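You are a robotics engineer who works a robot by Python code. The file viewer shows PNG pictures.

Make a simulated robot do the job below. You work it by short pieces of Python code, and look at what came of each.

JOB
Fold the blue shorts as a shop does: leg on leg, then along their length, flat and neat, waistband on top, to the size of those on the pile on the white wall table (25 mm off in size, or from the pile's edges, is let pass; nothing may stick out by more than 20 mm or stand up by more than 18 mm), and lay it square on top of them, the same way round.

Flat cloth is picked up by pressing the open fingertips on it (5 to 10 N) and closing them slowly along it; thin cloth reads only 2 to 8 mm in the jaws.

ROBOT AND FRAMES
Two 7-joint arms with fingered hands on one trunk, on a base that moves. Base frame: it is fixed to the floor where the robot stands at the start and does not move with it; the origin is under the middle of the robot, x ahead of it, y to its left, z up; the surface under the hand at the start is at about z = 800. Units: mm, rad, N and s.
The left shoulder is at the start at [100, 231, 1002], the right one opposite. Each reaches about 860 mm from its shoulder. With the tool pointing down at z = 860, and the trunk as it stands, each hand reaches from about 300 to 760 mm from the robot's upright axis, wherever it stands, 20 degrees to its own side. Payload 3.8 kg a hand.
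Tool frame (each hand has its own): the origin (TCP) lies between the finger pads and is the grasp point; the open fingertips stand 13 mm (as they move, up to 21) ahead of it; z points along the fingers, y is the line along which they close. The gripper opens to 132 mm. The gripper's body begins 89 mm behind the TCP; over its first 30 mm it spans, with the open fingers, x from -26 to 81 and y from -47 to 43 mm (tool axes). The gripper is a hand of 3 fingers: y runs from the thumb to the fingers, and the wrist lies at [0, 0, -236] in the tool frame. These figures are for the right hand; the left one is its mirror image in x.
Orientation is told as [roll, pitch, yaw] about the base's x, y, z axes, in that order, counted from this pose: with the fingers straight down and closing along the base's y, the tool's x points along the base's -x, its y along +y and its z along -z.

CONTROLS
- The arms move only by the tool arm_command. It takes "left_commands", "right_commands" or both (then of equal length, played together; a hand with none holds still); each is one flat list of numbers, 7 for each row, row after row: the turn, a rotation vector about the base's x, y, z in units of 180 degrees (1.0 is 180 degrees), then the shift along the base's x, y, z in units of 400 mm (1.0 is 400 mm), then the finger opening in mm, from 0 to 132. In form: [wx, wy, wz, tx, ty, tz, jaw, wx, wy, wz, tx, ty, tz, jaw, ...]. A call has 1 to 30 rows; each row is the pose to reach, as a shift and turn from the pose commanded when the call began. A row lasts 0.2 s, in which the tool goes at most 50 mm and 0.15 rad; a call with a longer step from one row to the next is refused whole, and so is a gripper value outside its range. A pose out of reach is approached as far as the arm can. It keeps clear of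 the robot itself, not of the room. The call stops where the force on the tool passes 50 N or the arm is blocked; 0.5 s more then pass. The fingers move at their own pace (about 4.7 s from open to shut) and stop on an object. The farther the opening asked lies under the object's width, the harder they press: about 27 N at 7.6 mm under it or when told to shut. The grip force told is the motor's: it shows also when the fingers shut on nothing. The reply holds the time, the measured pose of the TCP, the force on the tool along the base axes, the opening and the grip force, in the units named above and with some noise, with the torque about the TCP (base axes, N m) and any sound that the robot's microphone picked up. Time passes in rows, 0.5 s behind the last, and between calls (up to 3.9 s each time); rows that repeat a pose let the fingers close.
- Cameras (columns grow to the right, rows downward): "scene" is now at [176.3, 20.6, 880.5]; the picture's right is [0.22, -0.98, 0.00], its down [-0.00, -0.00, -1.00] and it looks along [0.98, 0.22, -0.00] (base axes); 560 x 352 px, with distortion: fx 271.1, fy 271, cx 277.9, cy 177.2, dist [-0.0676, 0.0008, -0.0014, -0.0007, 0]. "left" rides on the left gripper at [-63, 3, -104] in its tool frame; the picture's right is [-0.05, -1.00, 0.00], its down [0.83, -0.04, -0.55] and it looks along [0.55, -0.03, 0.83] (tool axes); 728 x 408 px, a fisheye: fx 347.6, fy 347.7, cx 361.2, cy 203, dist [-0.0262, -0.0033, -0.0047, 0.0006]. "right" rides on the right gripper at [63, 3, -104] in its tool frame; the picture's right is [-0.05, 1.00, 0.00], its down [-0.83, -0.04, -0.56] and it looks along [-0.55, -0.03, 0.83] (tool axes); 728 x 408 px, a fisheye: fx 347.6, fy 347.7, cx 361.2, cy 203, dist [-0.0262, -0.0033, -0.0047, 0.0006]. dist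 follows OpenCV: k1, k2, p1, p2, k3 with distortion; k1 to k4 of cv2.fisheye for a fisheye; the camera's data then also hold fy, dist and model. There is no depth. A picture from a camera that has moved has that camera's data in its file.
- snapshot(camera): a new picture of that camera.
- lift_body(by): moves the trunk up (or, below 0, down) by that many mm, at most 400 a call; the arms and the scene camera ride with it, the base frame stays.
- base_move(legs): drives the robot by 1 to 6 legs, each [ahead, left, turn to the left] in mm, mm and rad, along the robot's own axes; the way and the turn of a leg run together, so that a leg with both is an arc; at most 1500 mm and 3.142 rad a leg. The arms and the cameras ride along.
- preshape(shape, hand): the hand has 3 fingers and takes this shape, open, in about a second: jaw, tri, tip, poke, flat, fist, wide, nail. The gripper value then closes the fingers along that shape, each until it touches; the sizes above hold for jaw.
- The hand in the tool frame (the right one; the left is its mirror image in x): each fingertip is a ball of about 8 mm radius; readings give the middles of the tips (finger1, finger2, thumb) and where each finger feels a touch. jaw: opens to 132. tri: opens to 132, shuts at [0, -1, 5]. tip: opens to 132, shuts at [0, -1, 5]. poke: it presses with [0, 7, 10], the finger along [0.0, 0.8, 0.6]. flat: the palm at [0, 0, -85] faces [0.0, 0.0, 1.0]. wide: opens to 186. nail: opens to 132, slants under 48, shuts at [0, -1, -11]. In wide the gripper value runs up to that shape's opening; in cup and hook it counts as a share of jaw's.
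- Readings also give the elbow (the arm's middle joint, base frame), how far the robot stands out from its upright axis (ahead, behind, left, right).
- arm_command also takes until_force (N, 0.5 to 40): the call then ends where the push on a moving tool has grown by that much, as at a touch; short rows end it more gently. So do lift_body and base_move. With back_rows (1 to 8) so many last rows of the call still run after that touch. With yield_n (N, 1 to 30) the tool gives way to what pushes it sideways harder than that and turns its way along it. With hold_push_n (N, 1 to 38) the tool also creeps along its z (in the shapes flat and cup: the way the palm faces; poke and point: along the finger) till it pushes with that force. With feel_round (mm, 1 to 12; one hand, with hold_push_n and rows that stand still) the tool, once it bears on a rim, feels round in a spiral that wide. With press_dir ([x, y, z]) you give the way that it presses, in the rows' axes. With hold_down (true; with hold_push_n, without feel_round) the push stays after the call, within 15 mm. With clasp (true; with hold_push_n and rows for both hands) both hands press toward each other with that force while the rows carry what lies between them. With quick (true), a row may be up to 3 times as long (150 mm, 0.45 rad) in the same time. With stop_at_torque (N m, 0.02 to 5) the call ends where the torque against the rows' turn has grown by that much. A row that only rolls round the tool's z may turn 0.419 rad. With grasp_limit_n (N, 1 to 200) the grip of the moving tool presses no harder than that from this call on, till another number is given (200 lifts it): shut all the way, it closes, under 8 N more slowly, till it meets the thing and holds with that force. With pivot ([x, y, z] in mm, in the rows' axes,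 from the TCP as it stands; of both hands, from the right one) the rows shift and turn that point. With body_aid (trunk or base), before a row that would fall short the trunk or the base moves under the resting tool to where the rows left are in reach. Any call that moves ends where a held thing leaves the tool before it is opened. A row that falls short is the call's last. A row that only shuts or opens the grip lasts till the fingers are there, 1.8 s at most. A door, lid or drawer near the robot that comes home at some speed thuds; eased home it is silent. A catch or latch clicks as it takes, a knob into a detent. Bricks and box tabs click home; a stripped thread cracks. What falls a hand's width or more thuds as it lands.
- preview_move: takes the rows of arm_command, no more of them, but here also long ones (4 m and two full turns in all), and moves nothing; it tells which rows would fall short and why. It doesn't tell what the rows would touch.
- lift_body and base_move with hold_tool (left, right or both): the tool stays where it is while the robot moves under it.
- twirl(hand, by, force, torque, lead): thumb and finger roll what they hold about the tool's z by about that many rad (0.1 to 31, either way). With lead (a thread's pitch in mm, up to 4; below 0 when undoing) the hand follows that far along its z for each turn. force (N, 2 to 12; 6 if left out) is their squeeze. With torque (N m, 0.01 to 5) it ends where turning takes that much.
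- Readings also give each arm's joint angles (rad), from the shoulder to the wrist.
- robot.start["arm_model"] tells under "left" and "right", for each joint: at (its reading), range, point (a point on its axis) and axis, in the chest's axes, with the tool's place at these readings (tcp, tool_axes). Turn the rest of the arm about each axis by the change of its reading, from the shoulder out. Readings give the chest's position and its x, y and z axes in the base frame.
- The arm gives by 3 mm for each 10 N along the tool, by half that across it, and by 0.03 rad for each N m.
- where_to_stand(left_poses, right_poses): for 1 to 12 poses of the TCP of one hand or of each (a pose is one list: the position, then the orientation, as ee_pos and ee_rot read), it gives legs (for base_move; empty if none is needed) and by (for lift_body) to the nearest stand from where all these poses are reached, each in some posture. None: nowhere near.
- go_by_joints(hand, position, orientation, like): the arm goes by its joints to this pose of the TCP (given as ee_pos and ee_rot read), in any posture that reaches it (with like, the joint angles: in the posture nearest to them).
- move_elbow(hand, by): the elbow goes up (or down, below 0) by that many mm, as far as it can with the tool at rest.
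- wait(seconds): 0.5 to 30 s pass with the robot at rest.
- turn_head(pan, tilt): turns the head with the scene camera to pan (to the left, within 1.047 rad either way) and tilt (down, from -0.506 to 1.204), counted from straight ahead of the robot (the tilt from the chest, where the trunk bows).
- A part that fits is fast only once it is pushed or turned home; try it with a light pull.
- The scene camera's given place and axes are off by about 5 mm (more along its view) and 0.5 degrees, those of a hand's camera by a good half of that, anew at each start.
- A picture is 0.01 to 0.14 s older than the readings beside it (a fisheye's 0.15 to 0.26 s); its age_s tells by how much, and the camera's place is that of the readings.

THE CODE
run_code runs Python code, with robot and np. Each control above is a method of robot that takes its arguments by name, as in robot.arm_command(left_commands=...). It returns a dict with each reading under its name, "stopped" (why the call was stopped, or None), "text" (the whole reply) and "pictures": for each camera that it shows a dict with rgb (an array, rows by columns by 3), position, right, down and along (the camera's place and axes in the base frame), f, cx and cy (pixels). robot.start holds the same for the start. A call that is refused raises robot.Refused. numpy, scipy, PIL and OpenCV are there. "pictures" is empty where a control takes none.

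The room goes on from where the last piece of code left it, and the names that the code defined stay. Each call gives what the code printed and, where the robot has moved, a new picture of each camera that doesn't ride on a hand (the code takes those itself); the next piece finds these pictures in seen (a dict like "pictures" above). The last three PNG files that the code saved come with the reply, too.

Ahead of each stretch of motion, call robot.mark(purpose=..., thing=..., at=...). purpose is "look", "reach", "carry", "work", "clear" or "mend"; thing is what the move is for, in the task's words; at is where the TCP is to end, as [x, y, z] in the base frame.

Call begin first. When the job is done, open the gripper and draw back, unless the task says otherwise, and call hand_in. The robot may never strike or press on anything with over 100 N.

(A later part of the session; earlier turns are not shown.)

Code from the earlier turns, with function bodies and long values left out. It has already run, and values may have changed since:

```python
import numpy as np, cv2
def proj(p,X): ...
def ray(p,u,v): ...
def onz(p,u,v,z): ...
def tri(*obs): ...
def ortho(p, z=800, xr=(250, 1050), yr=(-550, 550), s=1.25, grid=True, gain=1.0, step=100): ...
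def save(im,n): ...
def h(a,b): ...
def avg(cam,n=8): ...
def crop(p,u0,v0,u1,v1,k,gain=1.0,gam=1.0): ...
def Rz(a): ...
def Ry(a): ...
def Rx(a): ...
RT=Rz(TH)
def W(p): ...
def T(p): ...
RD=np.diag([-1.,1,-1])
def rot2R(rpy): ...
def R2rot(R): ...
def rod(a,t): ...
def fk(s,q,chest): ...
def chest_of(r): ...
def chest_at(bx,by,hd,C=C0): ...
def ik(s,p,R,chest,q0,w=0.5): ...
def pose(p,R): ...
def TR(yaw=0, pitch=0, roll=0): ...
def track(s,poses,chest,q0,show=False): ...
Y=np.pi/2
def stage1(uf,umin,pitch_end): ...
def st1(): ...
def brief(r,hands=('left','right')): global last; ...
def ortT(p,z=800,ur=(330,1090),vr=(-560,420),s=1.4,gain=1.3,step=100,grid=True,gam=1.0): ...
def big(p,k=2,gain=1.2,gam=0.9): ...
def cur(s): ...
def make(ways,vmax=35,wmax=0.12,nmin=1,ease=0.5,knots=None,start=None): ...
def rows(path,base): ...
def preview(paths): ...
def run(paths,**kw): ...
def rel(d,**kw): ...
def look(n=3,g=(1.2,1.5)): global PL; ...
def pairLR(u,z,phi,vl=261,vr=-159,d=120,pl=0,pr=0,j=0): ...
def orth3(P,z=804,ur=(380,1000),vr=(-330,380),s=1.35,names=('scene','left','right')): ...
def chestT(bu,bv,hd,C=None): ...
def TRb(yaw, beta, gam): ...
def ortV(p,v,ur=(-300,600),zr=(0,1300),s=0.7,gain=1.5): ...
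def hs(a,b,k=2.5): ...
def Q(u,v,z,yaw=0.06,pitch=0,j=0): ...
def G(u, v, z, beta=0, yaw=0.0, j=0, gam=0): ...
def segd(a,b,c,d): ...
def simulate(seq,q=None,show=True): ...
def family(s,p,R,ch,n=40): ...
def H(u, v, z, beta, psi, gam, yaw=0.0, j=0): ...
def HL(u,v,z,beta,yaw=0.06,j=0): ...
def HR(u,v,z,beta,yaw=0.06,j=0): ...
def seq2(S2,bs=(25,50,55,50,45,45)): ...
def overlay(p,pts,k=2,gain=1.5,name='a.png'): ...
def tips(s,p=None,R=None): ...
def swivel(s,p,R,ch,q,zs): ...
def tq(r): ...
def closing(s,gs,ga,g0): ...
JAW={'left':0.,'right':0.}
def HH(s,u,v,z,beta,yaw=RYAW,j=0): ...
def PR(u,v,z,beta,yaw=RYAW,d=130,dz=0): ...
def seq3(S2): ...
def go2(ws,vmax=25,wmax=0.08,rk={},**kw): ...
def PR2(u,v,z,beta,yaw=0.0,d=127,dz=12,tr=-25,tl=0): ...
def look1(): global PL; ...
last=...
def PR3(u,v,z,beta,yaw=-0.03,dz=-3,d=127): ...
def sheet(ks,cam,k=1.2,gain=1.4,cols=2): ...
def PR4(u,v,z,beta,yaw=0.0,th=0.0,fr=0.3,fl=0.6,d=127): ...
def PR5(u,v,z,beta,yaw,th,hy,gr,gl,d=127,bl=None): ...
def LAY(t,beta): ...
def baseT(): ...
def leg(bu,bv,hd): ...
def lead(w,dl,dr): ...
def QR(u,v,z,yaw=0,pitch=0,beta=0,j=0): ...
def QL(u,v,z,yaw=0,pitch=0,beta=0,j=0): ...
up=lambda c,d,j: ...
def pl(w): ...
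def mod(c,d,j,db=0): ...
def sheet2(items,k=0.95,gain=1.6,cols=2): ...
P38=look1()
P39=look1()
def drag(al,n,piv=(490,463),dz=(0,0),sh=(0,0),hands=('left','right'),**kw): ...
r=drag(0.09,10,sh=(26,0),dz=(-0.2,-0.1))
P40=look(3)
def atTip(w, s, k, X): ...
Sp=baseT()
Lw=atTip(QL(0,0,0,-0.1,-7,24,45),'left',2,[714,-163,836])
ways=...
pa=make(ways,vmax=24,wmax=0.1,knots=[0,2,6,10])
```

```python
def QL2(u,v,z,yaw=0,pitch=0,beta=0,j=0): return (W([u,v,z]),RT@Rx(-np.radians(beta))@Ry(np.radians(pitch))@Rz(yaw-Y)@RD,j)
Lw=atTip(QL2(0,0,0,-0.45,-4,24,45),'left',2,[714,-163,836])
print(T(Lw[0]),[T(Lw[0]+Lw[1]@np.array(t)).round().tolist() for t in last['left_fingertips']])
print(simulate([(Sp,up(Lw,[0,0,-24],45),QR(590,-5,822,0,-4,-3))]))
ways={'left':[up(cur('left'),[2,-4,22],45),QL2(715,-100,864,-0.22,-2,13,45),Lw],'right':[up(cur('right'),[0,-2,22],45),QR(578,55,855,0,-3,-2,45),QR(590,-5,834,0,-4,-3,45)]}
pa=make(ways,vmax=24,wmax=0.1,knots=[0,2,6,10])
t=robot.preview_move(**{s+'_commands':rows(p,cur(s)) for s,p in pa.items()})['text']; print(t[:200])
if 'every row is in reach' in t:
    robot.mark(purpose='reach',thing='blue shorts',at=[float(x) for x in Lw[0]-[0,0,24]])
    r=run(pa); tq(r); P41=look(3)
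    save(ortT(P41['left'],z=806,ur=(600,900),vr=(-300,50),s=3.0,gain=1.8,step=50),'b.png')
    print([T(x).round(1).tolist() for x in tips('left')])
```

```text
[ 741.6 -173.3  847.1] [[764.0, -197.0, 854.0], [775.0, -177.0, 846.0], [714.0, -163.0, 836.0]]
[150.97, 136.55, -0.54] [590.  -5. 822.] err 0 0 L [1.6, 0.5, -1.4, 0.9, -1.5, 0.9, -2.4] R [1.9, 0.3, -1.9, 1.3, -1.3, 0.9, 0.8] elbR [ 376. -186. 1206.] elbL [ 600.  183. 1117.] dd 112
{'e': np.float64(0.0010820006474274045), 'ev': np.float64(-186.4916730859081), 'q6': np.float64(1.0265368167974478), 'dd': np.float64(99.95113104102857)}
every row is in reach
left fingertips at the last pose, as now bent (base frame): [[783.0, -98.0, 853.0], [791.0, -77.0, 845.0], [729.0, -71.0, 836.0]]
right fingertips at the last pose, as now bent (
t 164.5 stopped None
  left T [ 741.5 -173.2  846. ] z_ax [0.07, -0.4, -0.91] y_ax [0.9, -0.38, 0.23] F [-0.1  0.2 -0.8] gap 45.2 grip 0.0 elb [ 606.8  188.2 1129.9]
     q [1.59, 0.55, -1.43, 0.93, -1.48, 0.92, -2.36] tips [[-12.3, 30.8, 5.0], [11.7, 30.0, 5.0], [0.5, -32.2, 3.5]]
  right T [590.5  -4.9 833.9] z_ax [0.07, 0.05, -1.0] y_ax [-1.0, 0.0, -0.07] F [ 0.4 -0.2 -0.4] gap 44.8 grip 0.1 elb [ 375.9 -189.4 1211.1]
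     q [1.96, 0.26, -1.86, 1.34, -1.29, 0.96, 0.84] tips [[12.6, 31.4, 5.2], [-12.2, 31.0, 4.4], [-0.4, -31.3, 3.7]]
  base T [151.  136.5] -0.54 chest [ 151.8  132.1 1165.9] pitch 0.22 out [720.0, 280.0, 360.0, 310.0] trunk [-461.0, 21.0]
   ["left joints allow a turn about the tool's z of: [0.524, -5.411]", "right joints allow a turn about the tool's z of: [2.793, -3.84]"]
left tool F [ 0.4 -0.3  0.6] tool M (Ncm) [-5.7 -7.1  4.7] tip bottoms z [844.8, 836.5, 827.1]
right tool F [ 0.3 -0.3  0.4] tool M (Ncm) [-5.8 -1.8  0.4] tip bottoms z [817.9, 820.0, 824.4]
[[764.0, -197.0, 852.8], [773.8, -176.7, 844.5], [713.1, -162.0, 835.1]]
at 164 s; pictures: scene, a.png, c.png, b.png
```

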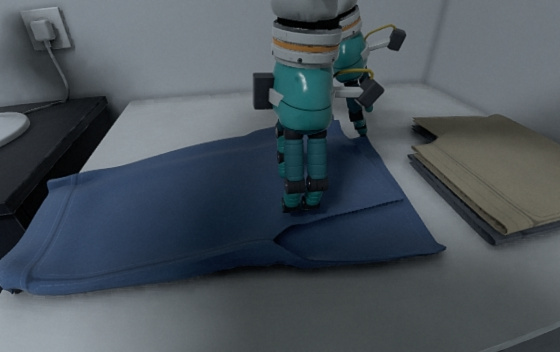

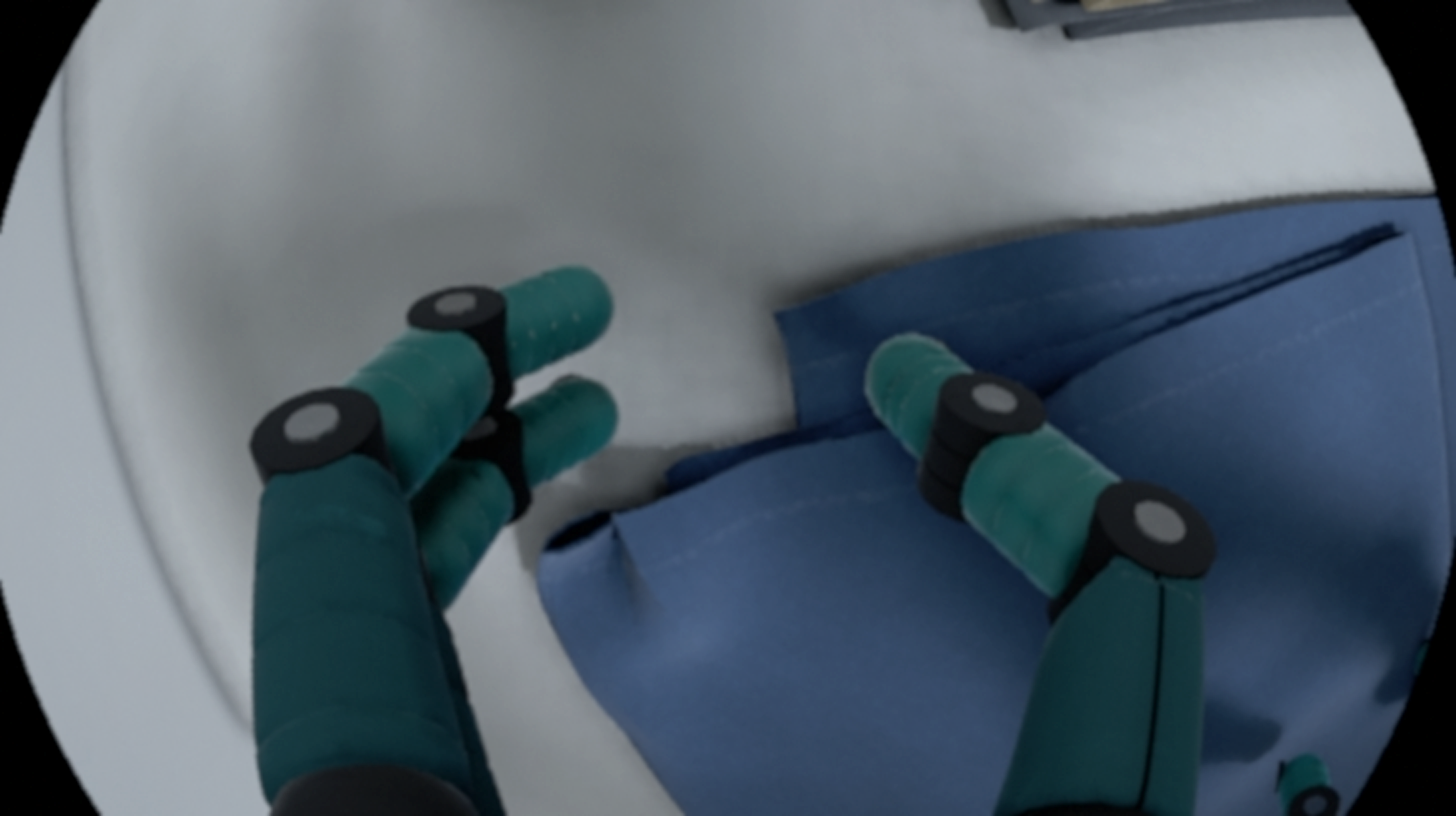

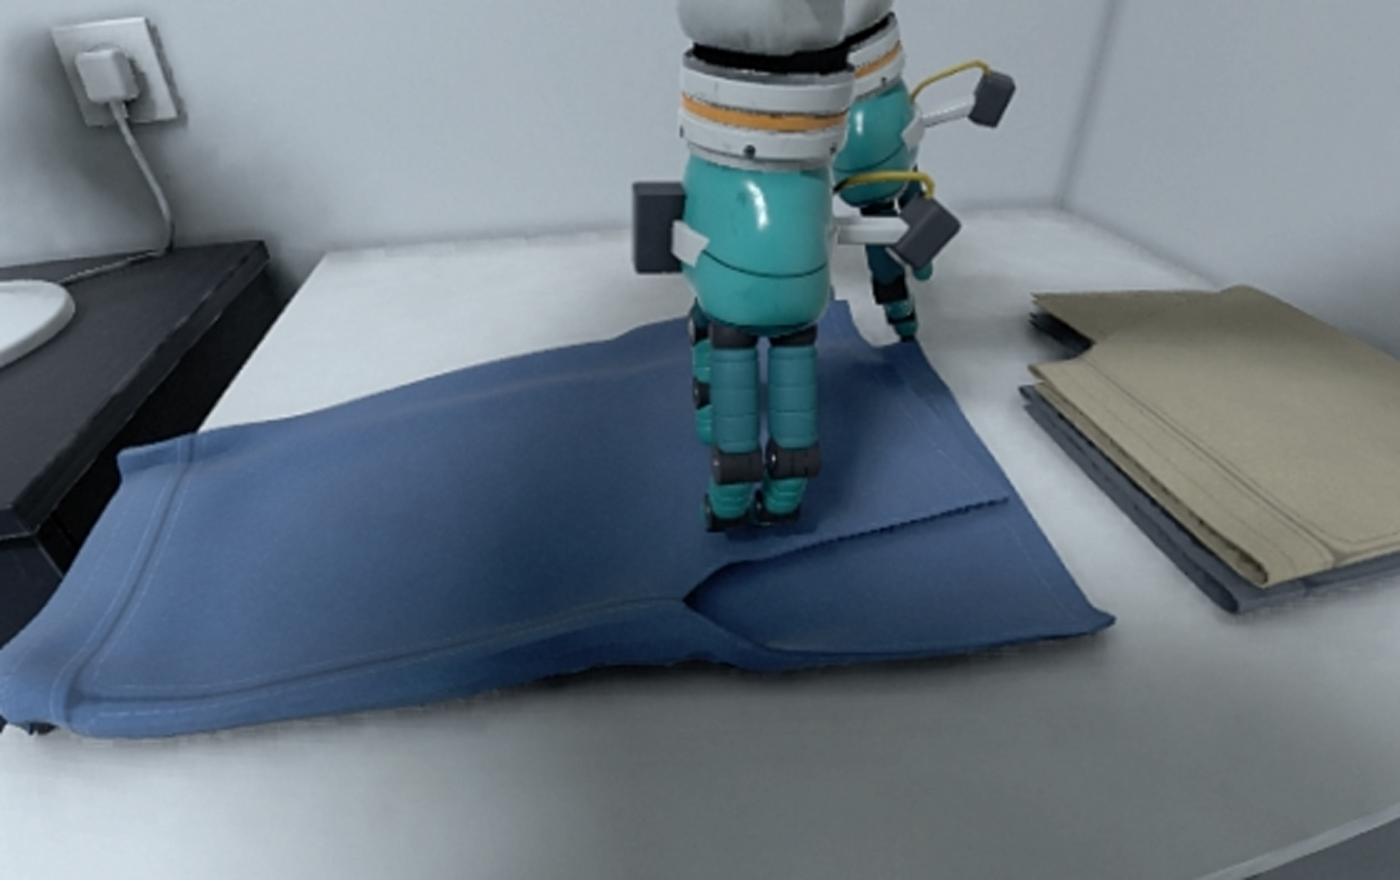

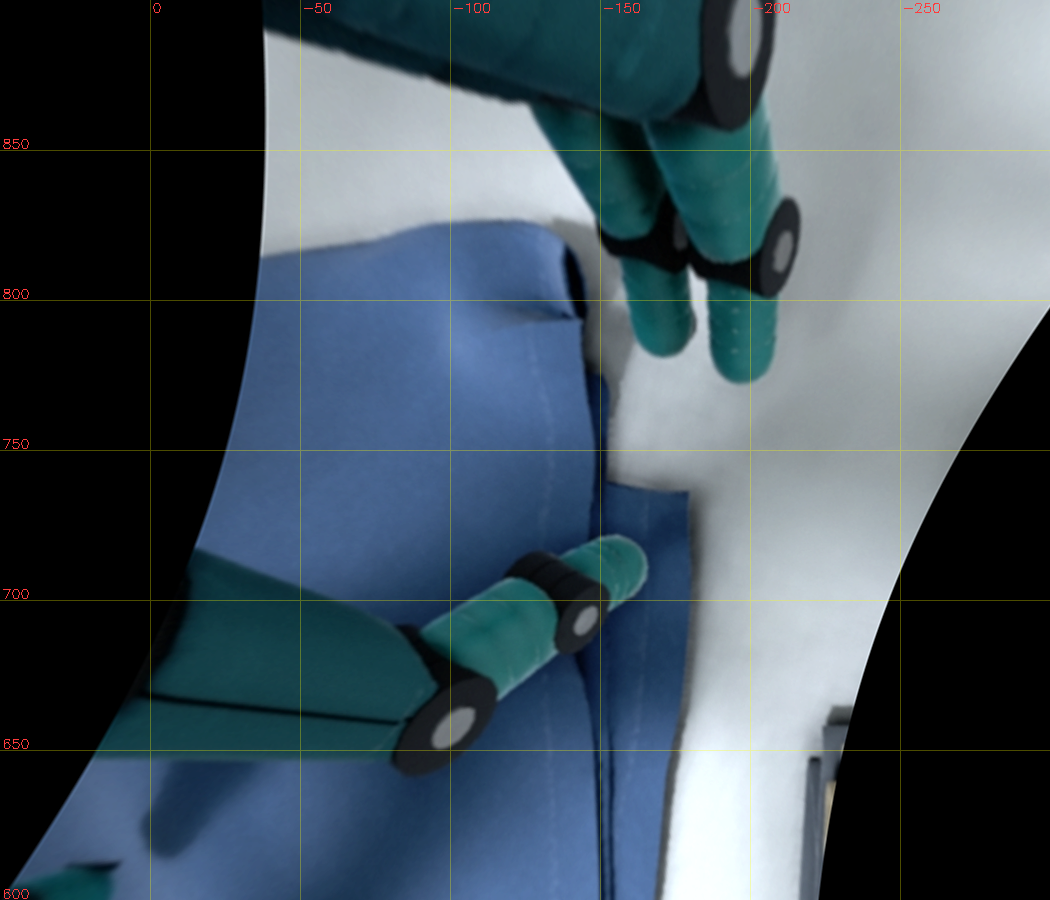

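```python
ways={'left':[up(cur('left'),[8,-9,-8],45),up(cur('left'),[9,-10,-21],45)],'right':[QR(590,-5,829,0,-3.5,-1,45),QR(590,-5,823,0,-3,0,45)]}
r=run(make(ways,vmax=9,wmax=0.05)); tq(r)
robot.mark(purpose='work',thing='blue shorts',at=[float(x) for x in W([527,-10,821])])
r=rel({'left':[(0,0,-1.5,45)]+[(0,0,-2,45)]*5},hold_push_n=7,hold_down=True); tq(r)
r=rel({'right':[(0,0,-1,45)]+[(0,0,-1.5,45)]*4},hold_push_n=2.5); tq(r)
print([T(x).round(1).tolist() for x in tips('left')])
P42=look1()
```

```text
t 165.6 stopped None
  left T [ 749.9 -183.4  825.2] z_ax [0.07, -0.4, -0.91] y_ax [0.9, -0.37, 0.23] F [ 0.1 -0.  -0.6] gap 45.2 grip 0.1 elb [ 593.   164.8 1114.1]
     q [1.56, 0.45, -1.41, 0.75, -1.45, 0.92, -2.47] tips [[-12.3, 30.8, 5.0], [11.7, 30.0, 5.0], [0.5, -32.2, 3.5]]
  right T [589.7  -4.4 822.9] z_ax [0.06, 0.0, -1.0] y_ax [-1.0, 0.01, -0.06] F [ 0.3 -0.2  0.2] gap 44.8 grip 0.1 elb [ 379.4 -176.8 1205.9]
     q [1.96, 0.21, -1.88, 1.3, -1.3, 0.98, 0.86] tips [[12.6, 31.4, 5.2], [-12.2, 31.0, 4.4], [-0.4, -31.3, 3.7]]
  base T [151.  136.5] -0.54 chest [ 151.8  132.2 1165.8] pitch 0.22 out [730.0, 280.0, 330.0, 310.0] trunk [-461.0, 21.0]
   ["left joints allow a turn about the tool's z of: [0.524, -5.585]", "right joints allow a turn about the tool's z of: [2.793, -3.84]"]
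left tool F [ 0.2 -0.   0.6] tool M (Ncm) [ 1.  -4.2  5.1] tip bottoms z [823.9, 815.6, 806.4]
right tool F [ 0.2 -0.3 -0.2] tool M (Ncm) [-8.2  1.  -0. ] tip bottoms z [807.8, 808.7, 813.1]
t 167.2 stopped None
  left T [ 750.6 -184.   824.1] z_ax [0.06, -0.4, -0.91] y_ax [0.9, -0.38, 0.23] F [-1.1  2.   7.3] gap 44.8 grip 0.0 elb [ 589.5  161.2 1112. ]
     q [1.56, 0.44, -1.4, 0.72, -1.44, 0.93, -2.5] tips [[-12.3, 30.8, 5.0], [11.7, 30.0, 5.0], [0.1, -30.6, 4.0]]
  right T [588.9  -3.9 823.5] z_ax [0.06, 0.0, -1.0] y_ax [-1.0, 0.01, -0.06] F [ 0.4 -1.   0.1] gap 43.6 grip 0.1 elb [ 379.4 -176.8 1205.9]
     q [1.96, 0.21, -1.88, 1.3, -1.3, 0.98, 0.86] tips [[12.6, 31.4, 5.2], [-11.6, 29.7, 5.8], [-0.4, -31.3, 3.7]]
  base T [151.  136.5] -0.54 chest [ 151.   132.9 1165.9] pitch 0.219 out [730.0, 280.0, 320.0, 310.0] trunk [-461.0, 21.0]
   ['left_mean force: [-1.52, 2.19, 7.54]', 'left_still pressing with: 7', 'left_touch: [-, -, [5.5, -35.3, 15.0]]', 'right_mean force: [0.55, -0.78, 0.37]', "left joints allow a turn about the tool's z of: [0.524, -5.585]"]
left tool F [-1.3 -0.  -7.5] tool M (Ncm) [26.9 -1.9  0.6] tip bottoms z [822.6, 814.4, 805.5]
right tool F [ 1.  -0.4 -0.1] tool M (Ncm) [ -6.6 -12.   -1.3] tip bottoms z [808.4, 807.9, 813.7]
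t 168.4 stopped None
  left T [ 750.6 -183.9  824.4] z_ax [0.06, -0.4, -0.91] y_ax [0.9, -0.38, 0.23] F [0.  1.9 6.5] gap 44.0 grip 0.0 elb [ 590.4  161.2 1112.1]
     q [1.56, 0.44, -1.4, 0.72, -1.44, 0.93, -2.5] tips [[-12.3, 30.8, 5.0], [11.7, 30.0, 5.0], [0.1, -30.6, 4.0]]
  right T [589.7  -3.9 821.2] z_ax [0.06, 0.0, -1.0] y_ax [-1.0, 0.01, -0.06] F [-0.5 -1.1  4.4] gap 44.4 grip 0.1 elb [ 380.7 -175.8 1203.8]
     q [1.95, 0.21, -1.88, 1.29, -1.3, 0.98, 0.86] tips [[12.6, 31.4, 5.2], [-12.8, 30.9, 5.4], [-0.4, -31.3, 3.7]]
  base T [151.  136.5] -0.54 chest [ 150.9  132.8 1165.9] pitch 0.219 out [730.0, 280.0, 320.0, 310.0] trunk [-461.0, 21.0]
   ['left_mean force: [-0.79, 2.04, 7.55]', 'left_still pressing with: 7', 'left_touch: [-, -, [4.4, -35.0, 13.8]]', 'right_mean force: [-0.25, -1.04, 3.52]', "right joints allow a turn about the tool's z of: [2.793, -3.84]"]
left tool F [-0.6  0.8 -6.7] tool M (Ncm) [23.1  0.1  3.5] tip bottoms z [822.9, 814.7, 805.8]
right tool F [ 1.1  0.3 -4.4] tool M (Ncm) [-22.5  -5.8  -1.6] tip bottoms z [806.2, 806.0, 811.3]
[[773.2, -207.8, 830.9], [782.9, -187.5, 822.7], [723.4, -173.9, 813.8]]
at 168 s; pictures: scene, a.png, b.png, c.png
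```

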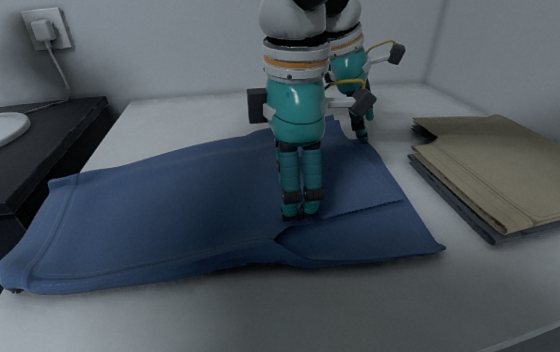

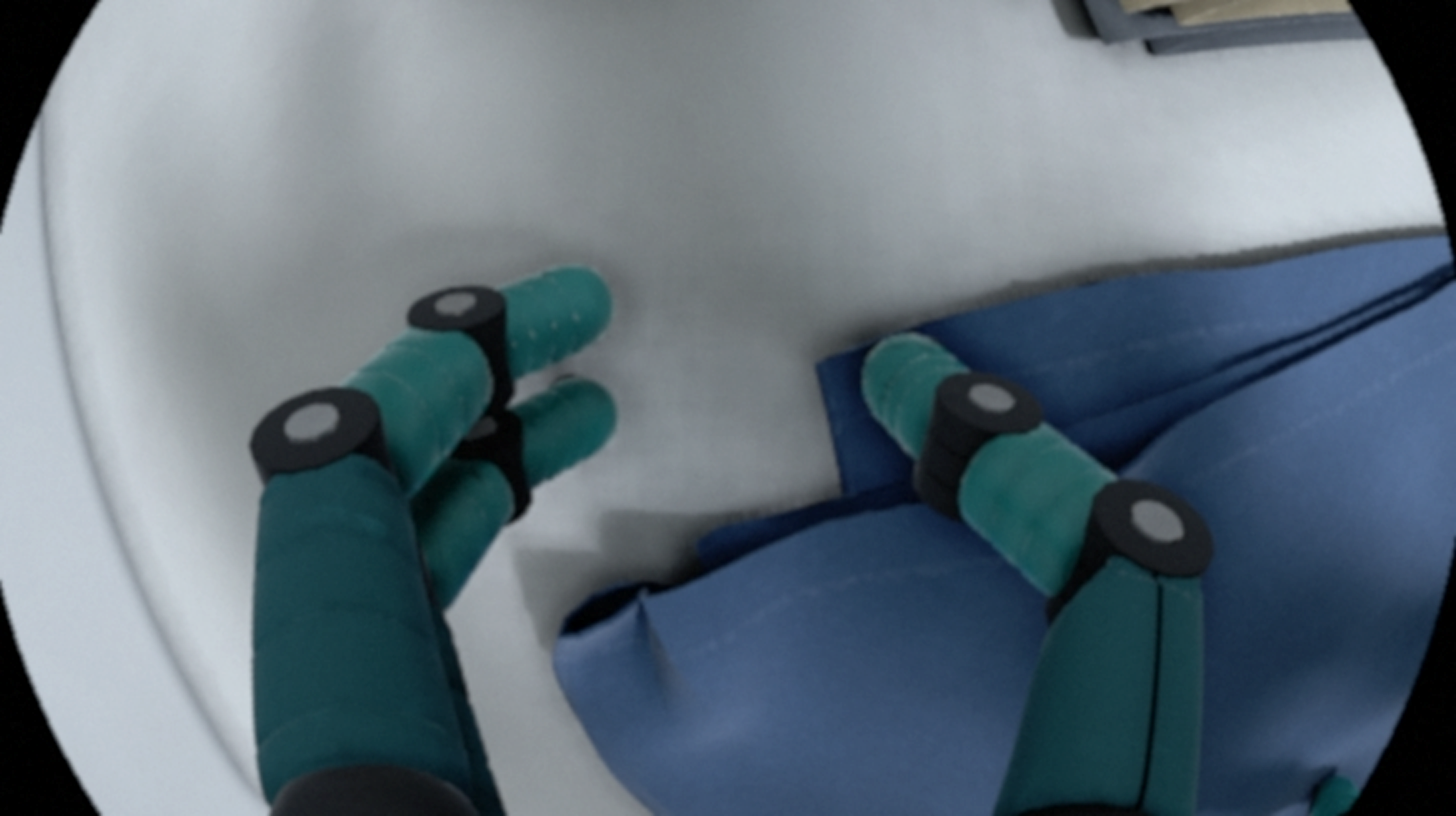

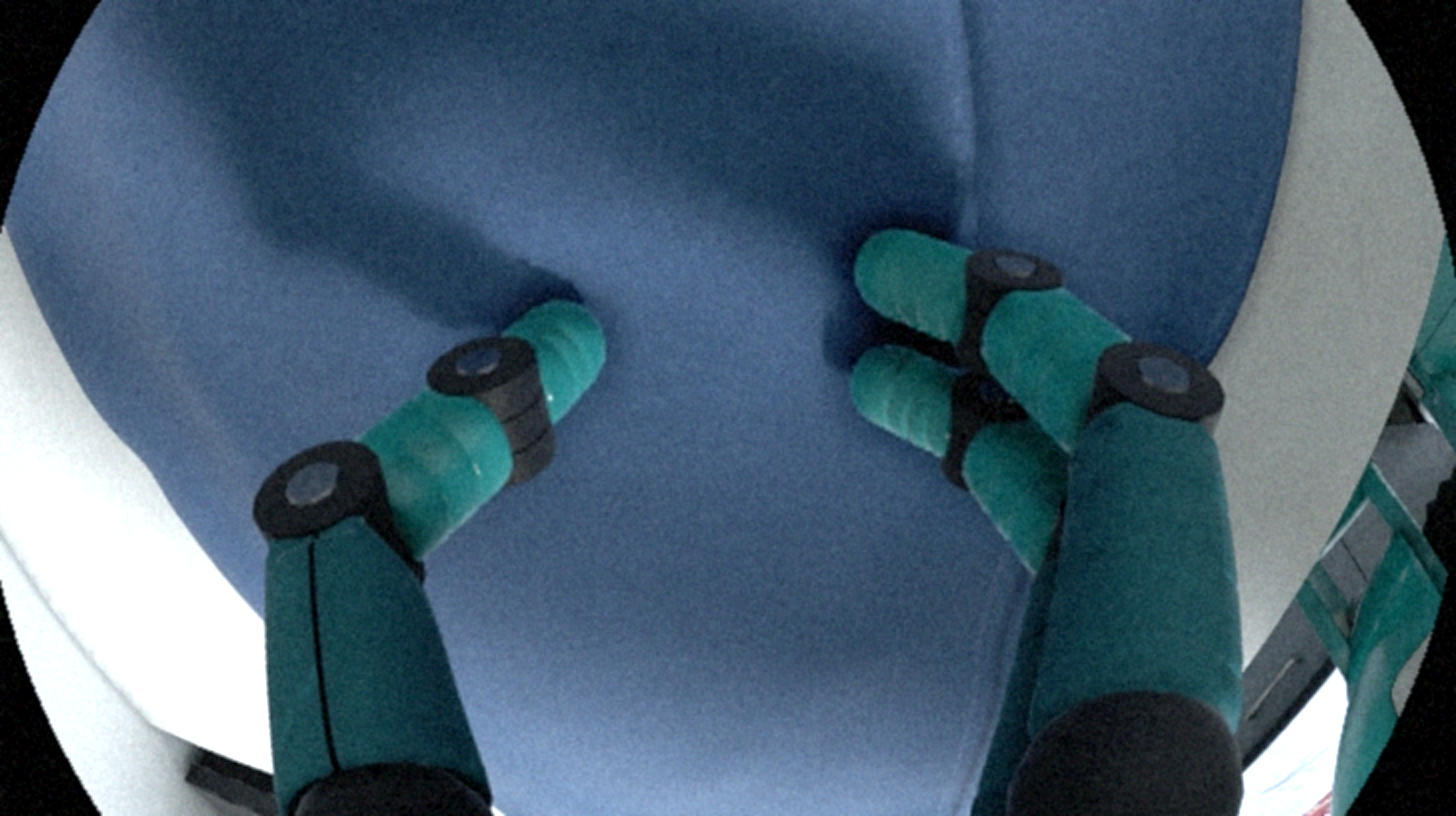

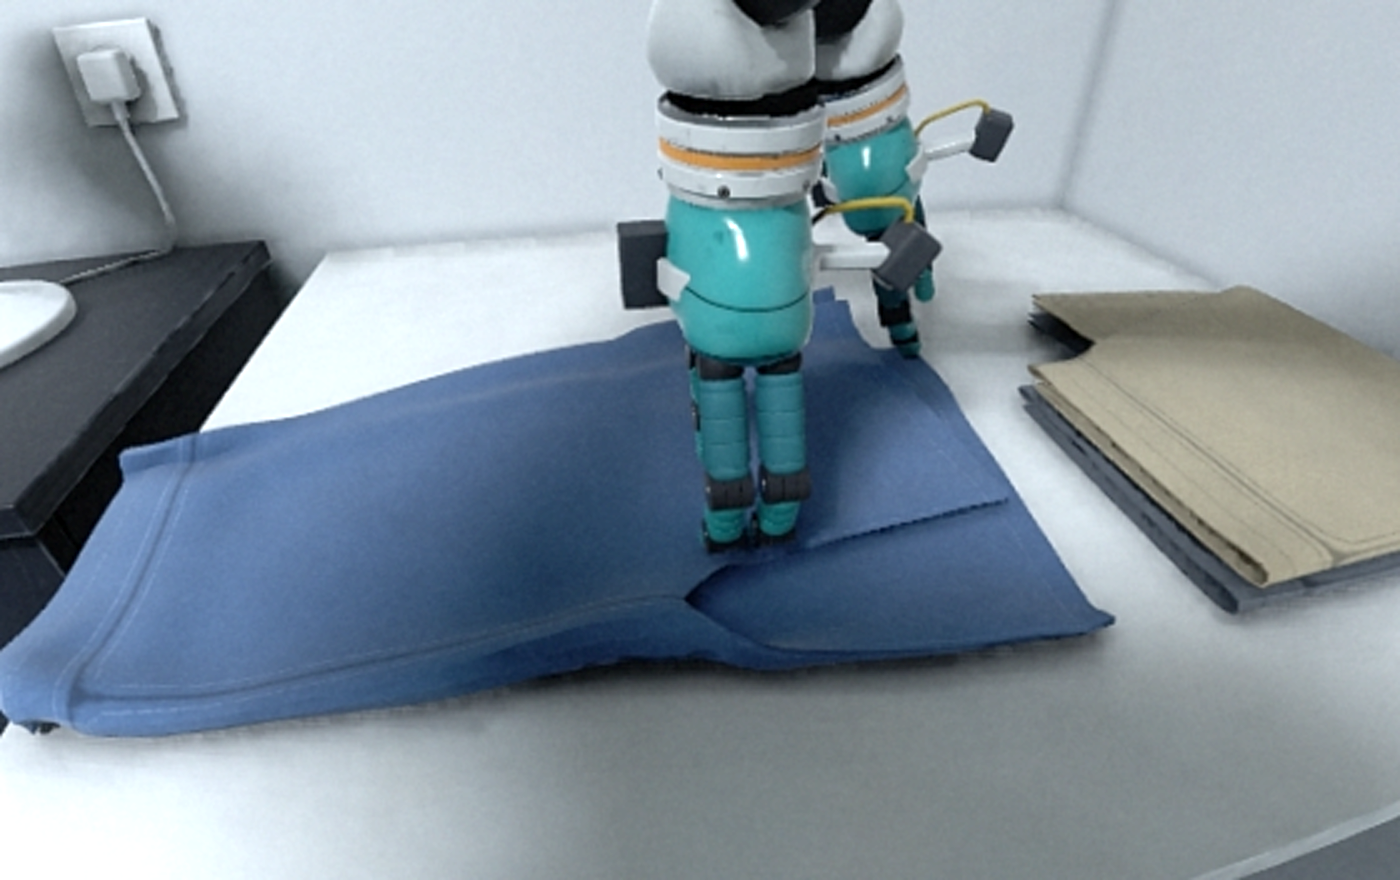

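```python
r=drag(-0.078,8,piv=(530,415),dz=(0,0.7),hands=('right',)); tq(r)
P43=look1()
```

```text
t 170.6 stopped None
  left T [ 751.1 -184.3  824.5] z_ax [0.06, -0.4, -0.91] y_ax [0.9, -0.38, 0.23] F [-0.3  1.8  6.3] gap 44.8 grip 0.0 elb [ 589.3  160.3 1112.1]
     q [1.56, 0.44, -1.4, 0.72, -1.44, 0.93, -2.5] tips [[-12.3, 30.8, 5.0], [11.7, 30.0, 5.0], [0.0, -31.9, 4.2]]
  right T [557.3  -7.6 822.3] z_ax [0.06, -0.0, -1.0] y_ax [-0.99, 0.08, -0.06] F [ 1.3 -0.3 -0.2] gap 46.4 grip 0.1 elb [ 374.  -190.3 1223. ]
     q [1.99, 0.27, -1.92, 1.48, -1.35, 0.92, 1.06] tips [[12.6, 31.4, 5.2], [-12.8, 30.9, 5.4], [0.3, -32.1, 3.7]]
  base T [151.  136.6] -0.54 chest [ 151.3  132.9 1165.9] pitch 0.219 out [730.0, 280.0, 320.0, 310.0] trunk [-461.0, 21.0]
left tool F [-0.7  0.5 -6.5] tool M (Ncm) [21.9  1.8  2.2] tip bottoms z [823.0, 814.8, 805.5]
right tool F [ 0.2 -1.3  0.3] tool M (Ncm) [-13.8  -5.6   0.4] tip bottoms z [807.2, 807.1, 812.5]
at 171 s; pictures: scene, a.png, b.png, c.png
```

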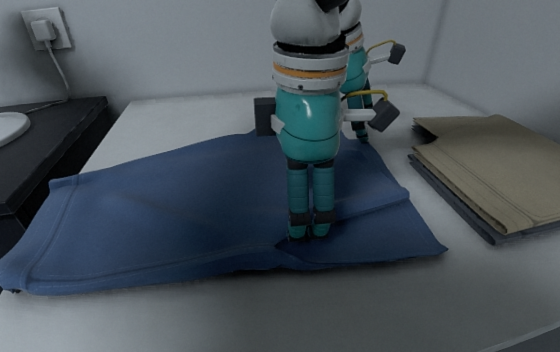

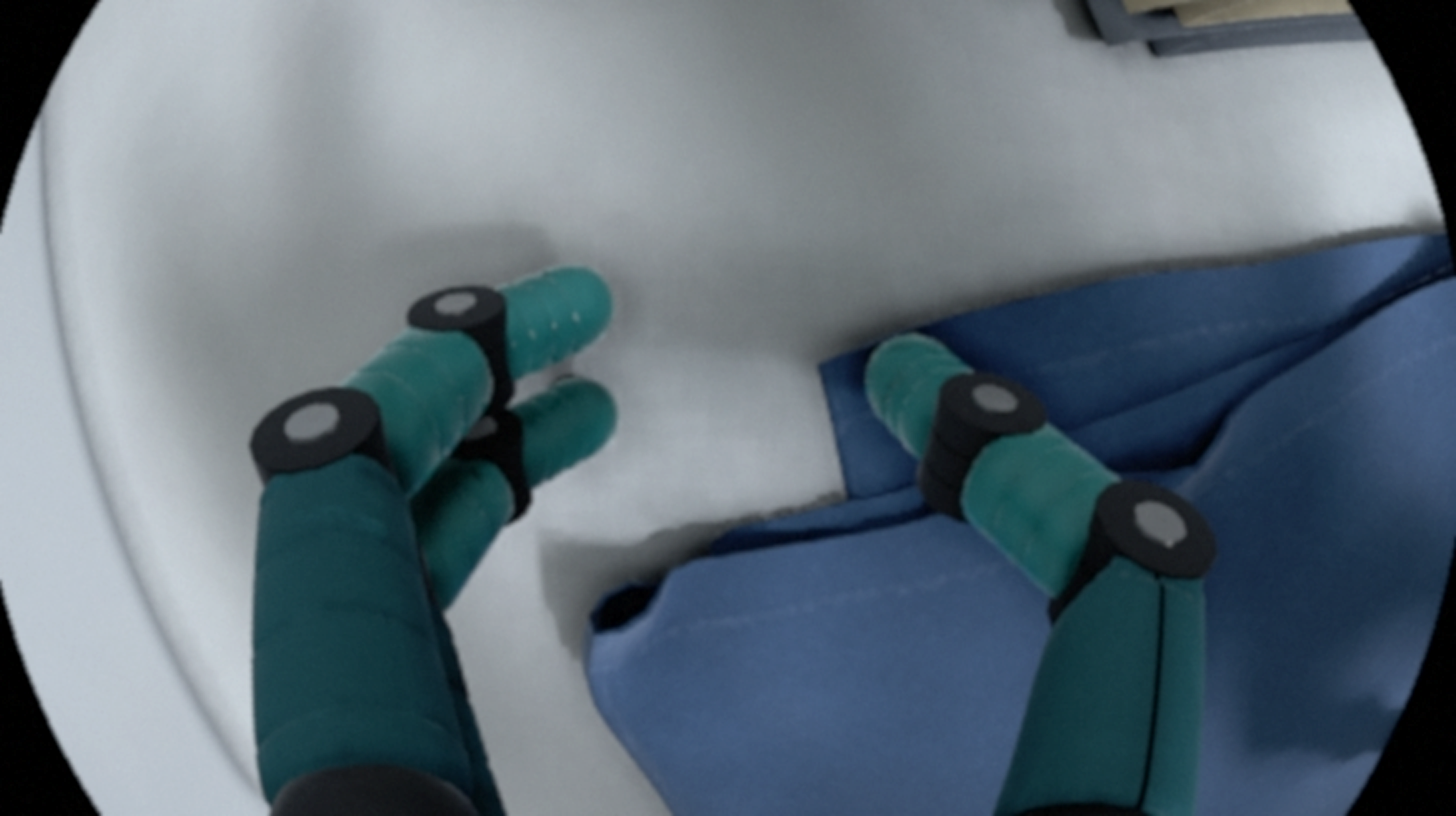

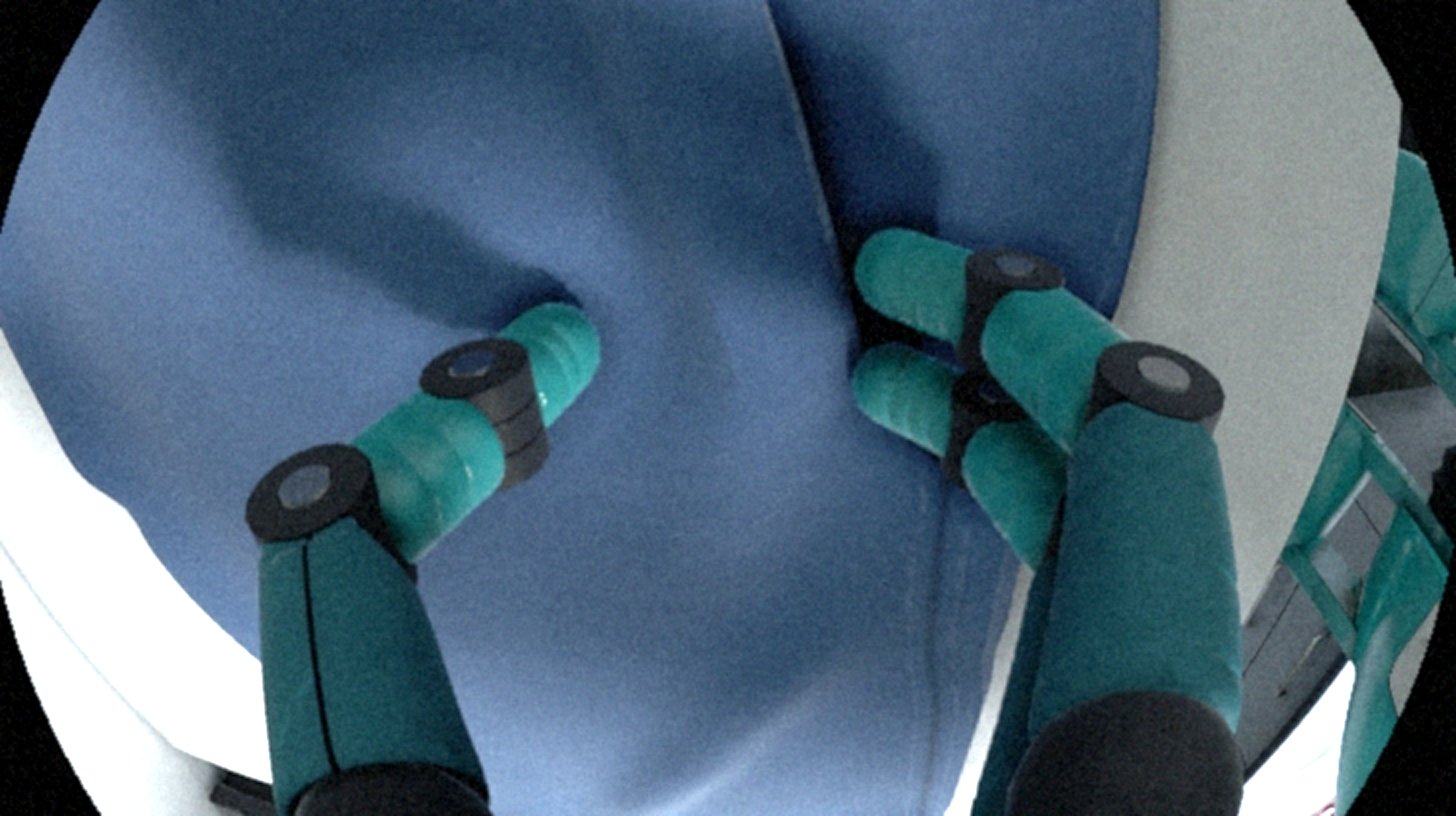

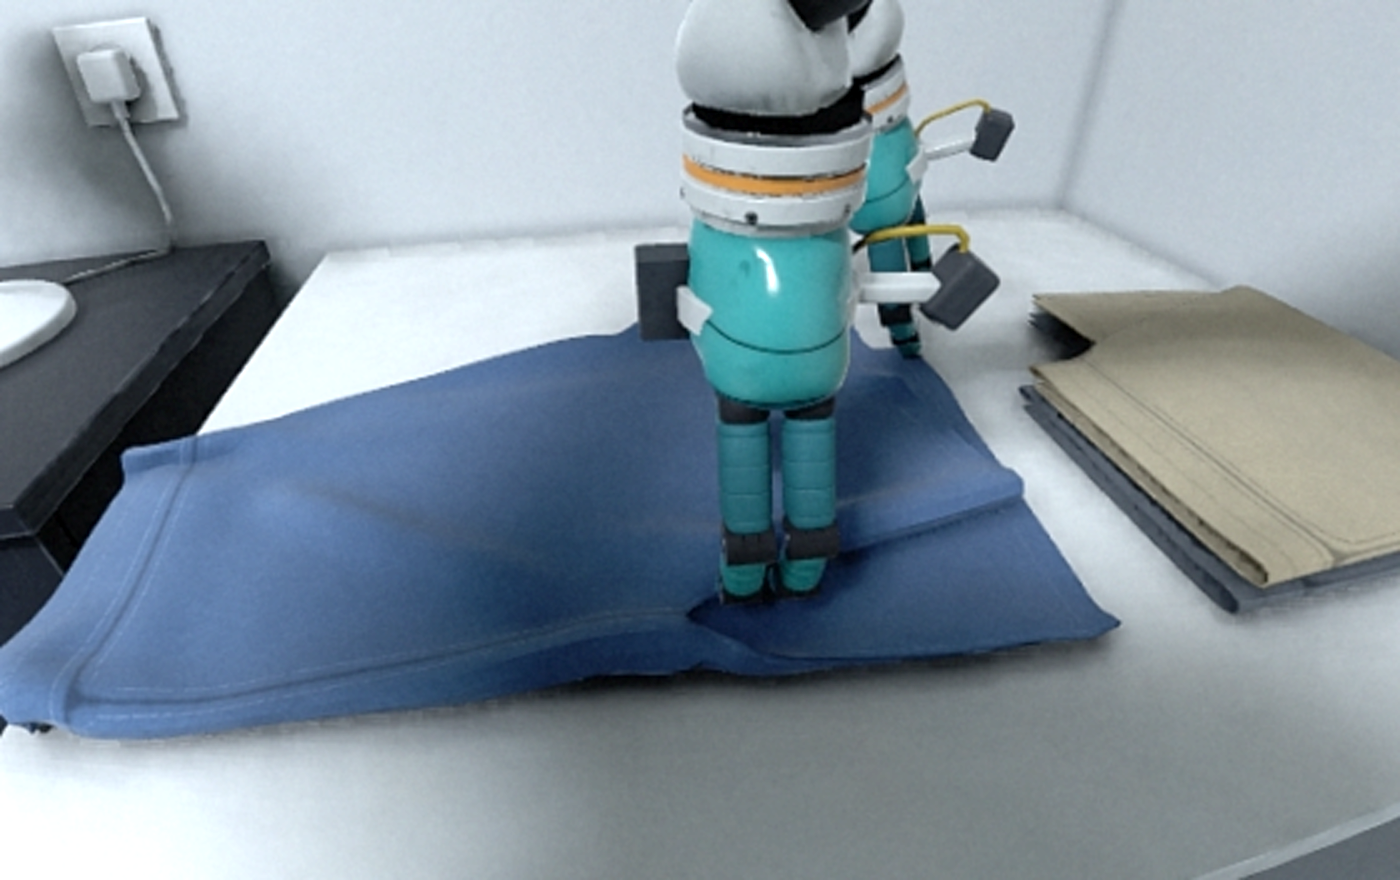

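```python
Pz={c:avg(c,12) for c in ['right','scene']}
save(crop(Pz['scene'],240,170,460,290,6,2.6,0.85),'a.png')
save(crop(Pz['right'],330,0,600,330,3.2,2.0,0.85),'b.png')
save(ortT(Pz['scene'],z=808,ur=(440,660),vr=(-200,120),s=4.0,gain=2.4,step=20,gam=0.9),'c.png')
print([T(x).round(1).tolist() for x in tips('right')])
```

```text
[[525.3, -17.6, 815.2], [527.9, 7.7, 815.1], [589.4, -10.6, 820.5]]
at 171 s; pictures: a.png, b.png, c.png
```

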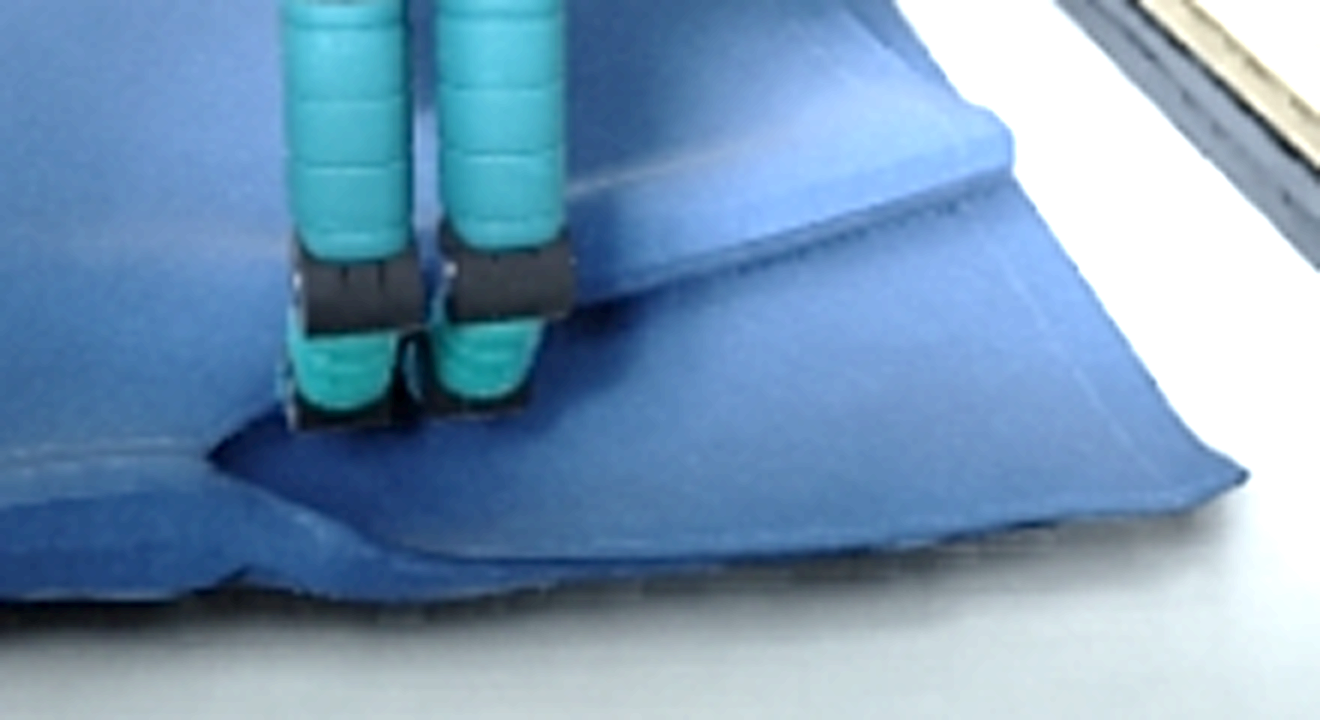

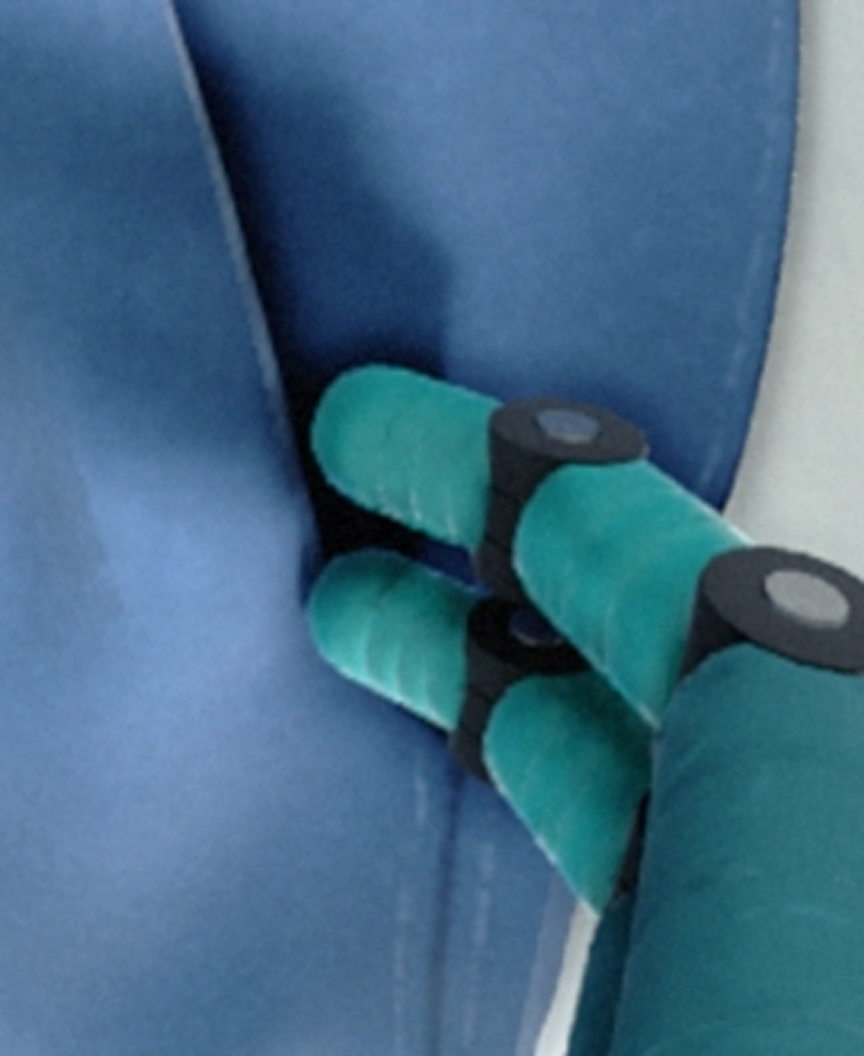

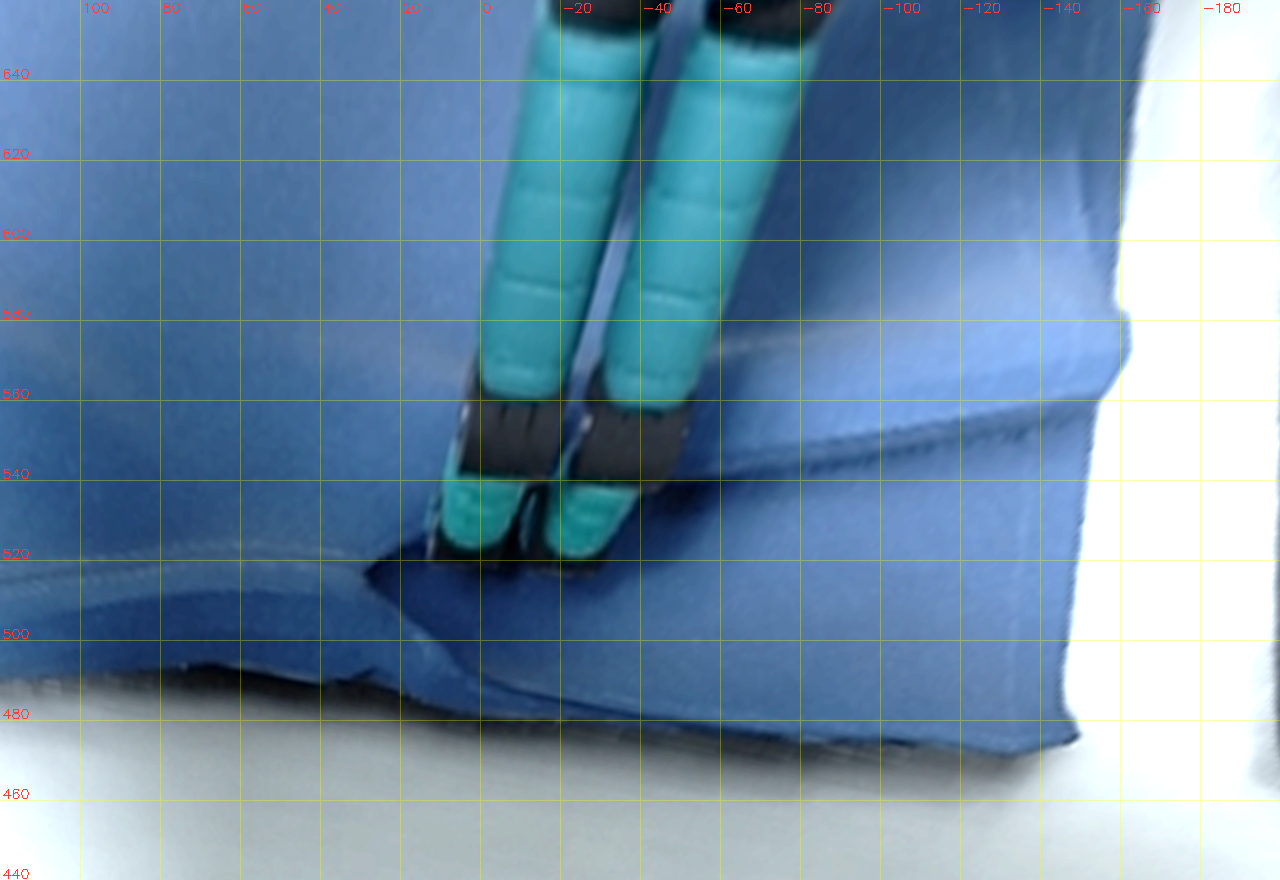

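```python
robot.mark(purpose='reach',thing='blue shorts',at=[float(x) for x in W([556,-20,820])])
ways={'right':[up(cur('right'),[-3,-2,7],42),QR(543,-20,830,0.06,0,0,32),QR(542,-22,826,0.1,0,0,30),QR(542,-22,820.2,0.1,0,0,30)]}
r=run(make(ways,vmax=8,wmax=0.05,knots=[0,1.5,5,6.5,9],nmin=9,ease=0.2)); tq(r)
print([T(x).round(1).tolist() for x in tips('right')])
Pz={c:avg(c,4) for c in ['right','scene']}
save(crop(Pz['scene'],240,170,460,290,6,2.6,0.85),'a.png'); save(big(Pz['right'],2,1.9),'b.png')
```

```text
t 173.3 stopped None
  left T [ 751.  -184.3  824.5] z_ax [0.06, -0.4, -0.91] y_ax [0.9, -0.38, 0.23] F [-0.4  1.9  6. ] gap 44.8 grip 0.1 elb [ 589.5  161.  1112.1]
     q [1.56, 0.44, -1.4, 0.72, -1.44, 0.93, -2.5] tips [[-12.3, 30.8, 5.0], [11.7, 30.0, 5.0], [0.0, -31.9, 4.2]]
  right T [542.2 -21.9 820.2] z_ax [-0.01, -0.0, -1.0] y_ax [-1.0, -0.1, 0.01] F [ 0.3 -0.3  1. ] gap 31.2 grip 0.1 elb [ 370.2 -204.1 1217.1]
     q [1.96, 0.3, -1.9, 1.48, -1.32, 0.98, 0.82] tips [[11.8, 23.0, 4.9], [-11.9, 23.9, 5.1], [0.0, -24.4, 4.2]]
  base T [151.  136.5] -0.54 chest [ 151.3  132.8 1165.9] pitch 0.219 out [730.0, 280.0, 320.0, 310.0] trunk [-461.0, 21.0]
   ['left_still pressing with: 7', 'left_touch: [-, -, [4.1, -35.7, 14.0]]', "right joints allow a turn about the tool's z of: [2.793, -3.84]"]
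left tool F [-0.6  0.3 -6.3] tool M (Ncm) [21.9  1.7  2.3] tip bottoms z [823.1, 814.8, 805.4]
right tool F [ 0.4 -0.2 -1. ] tool M (Ncm) [-5.8 -1.3 -1. ] tip bottoms z [807.5, 807.2, 807.9]
[[520.5, -35.9, 815.5], [517.3, -12.4, 815.2], [566.5, -19.5, 815.9]]
at 173 s; pictures: scene, a.png, b.png
```

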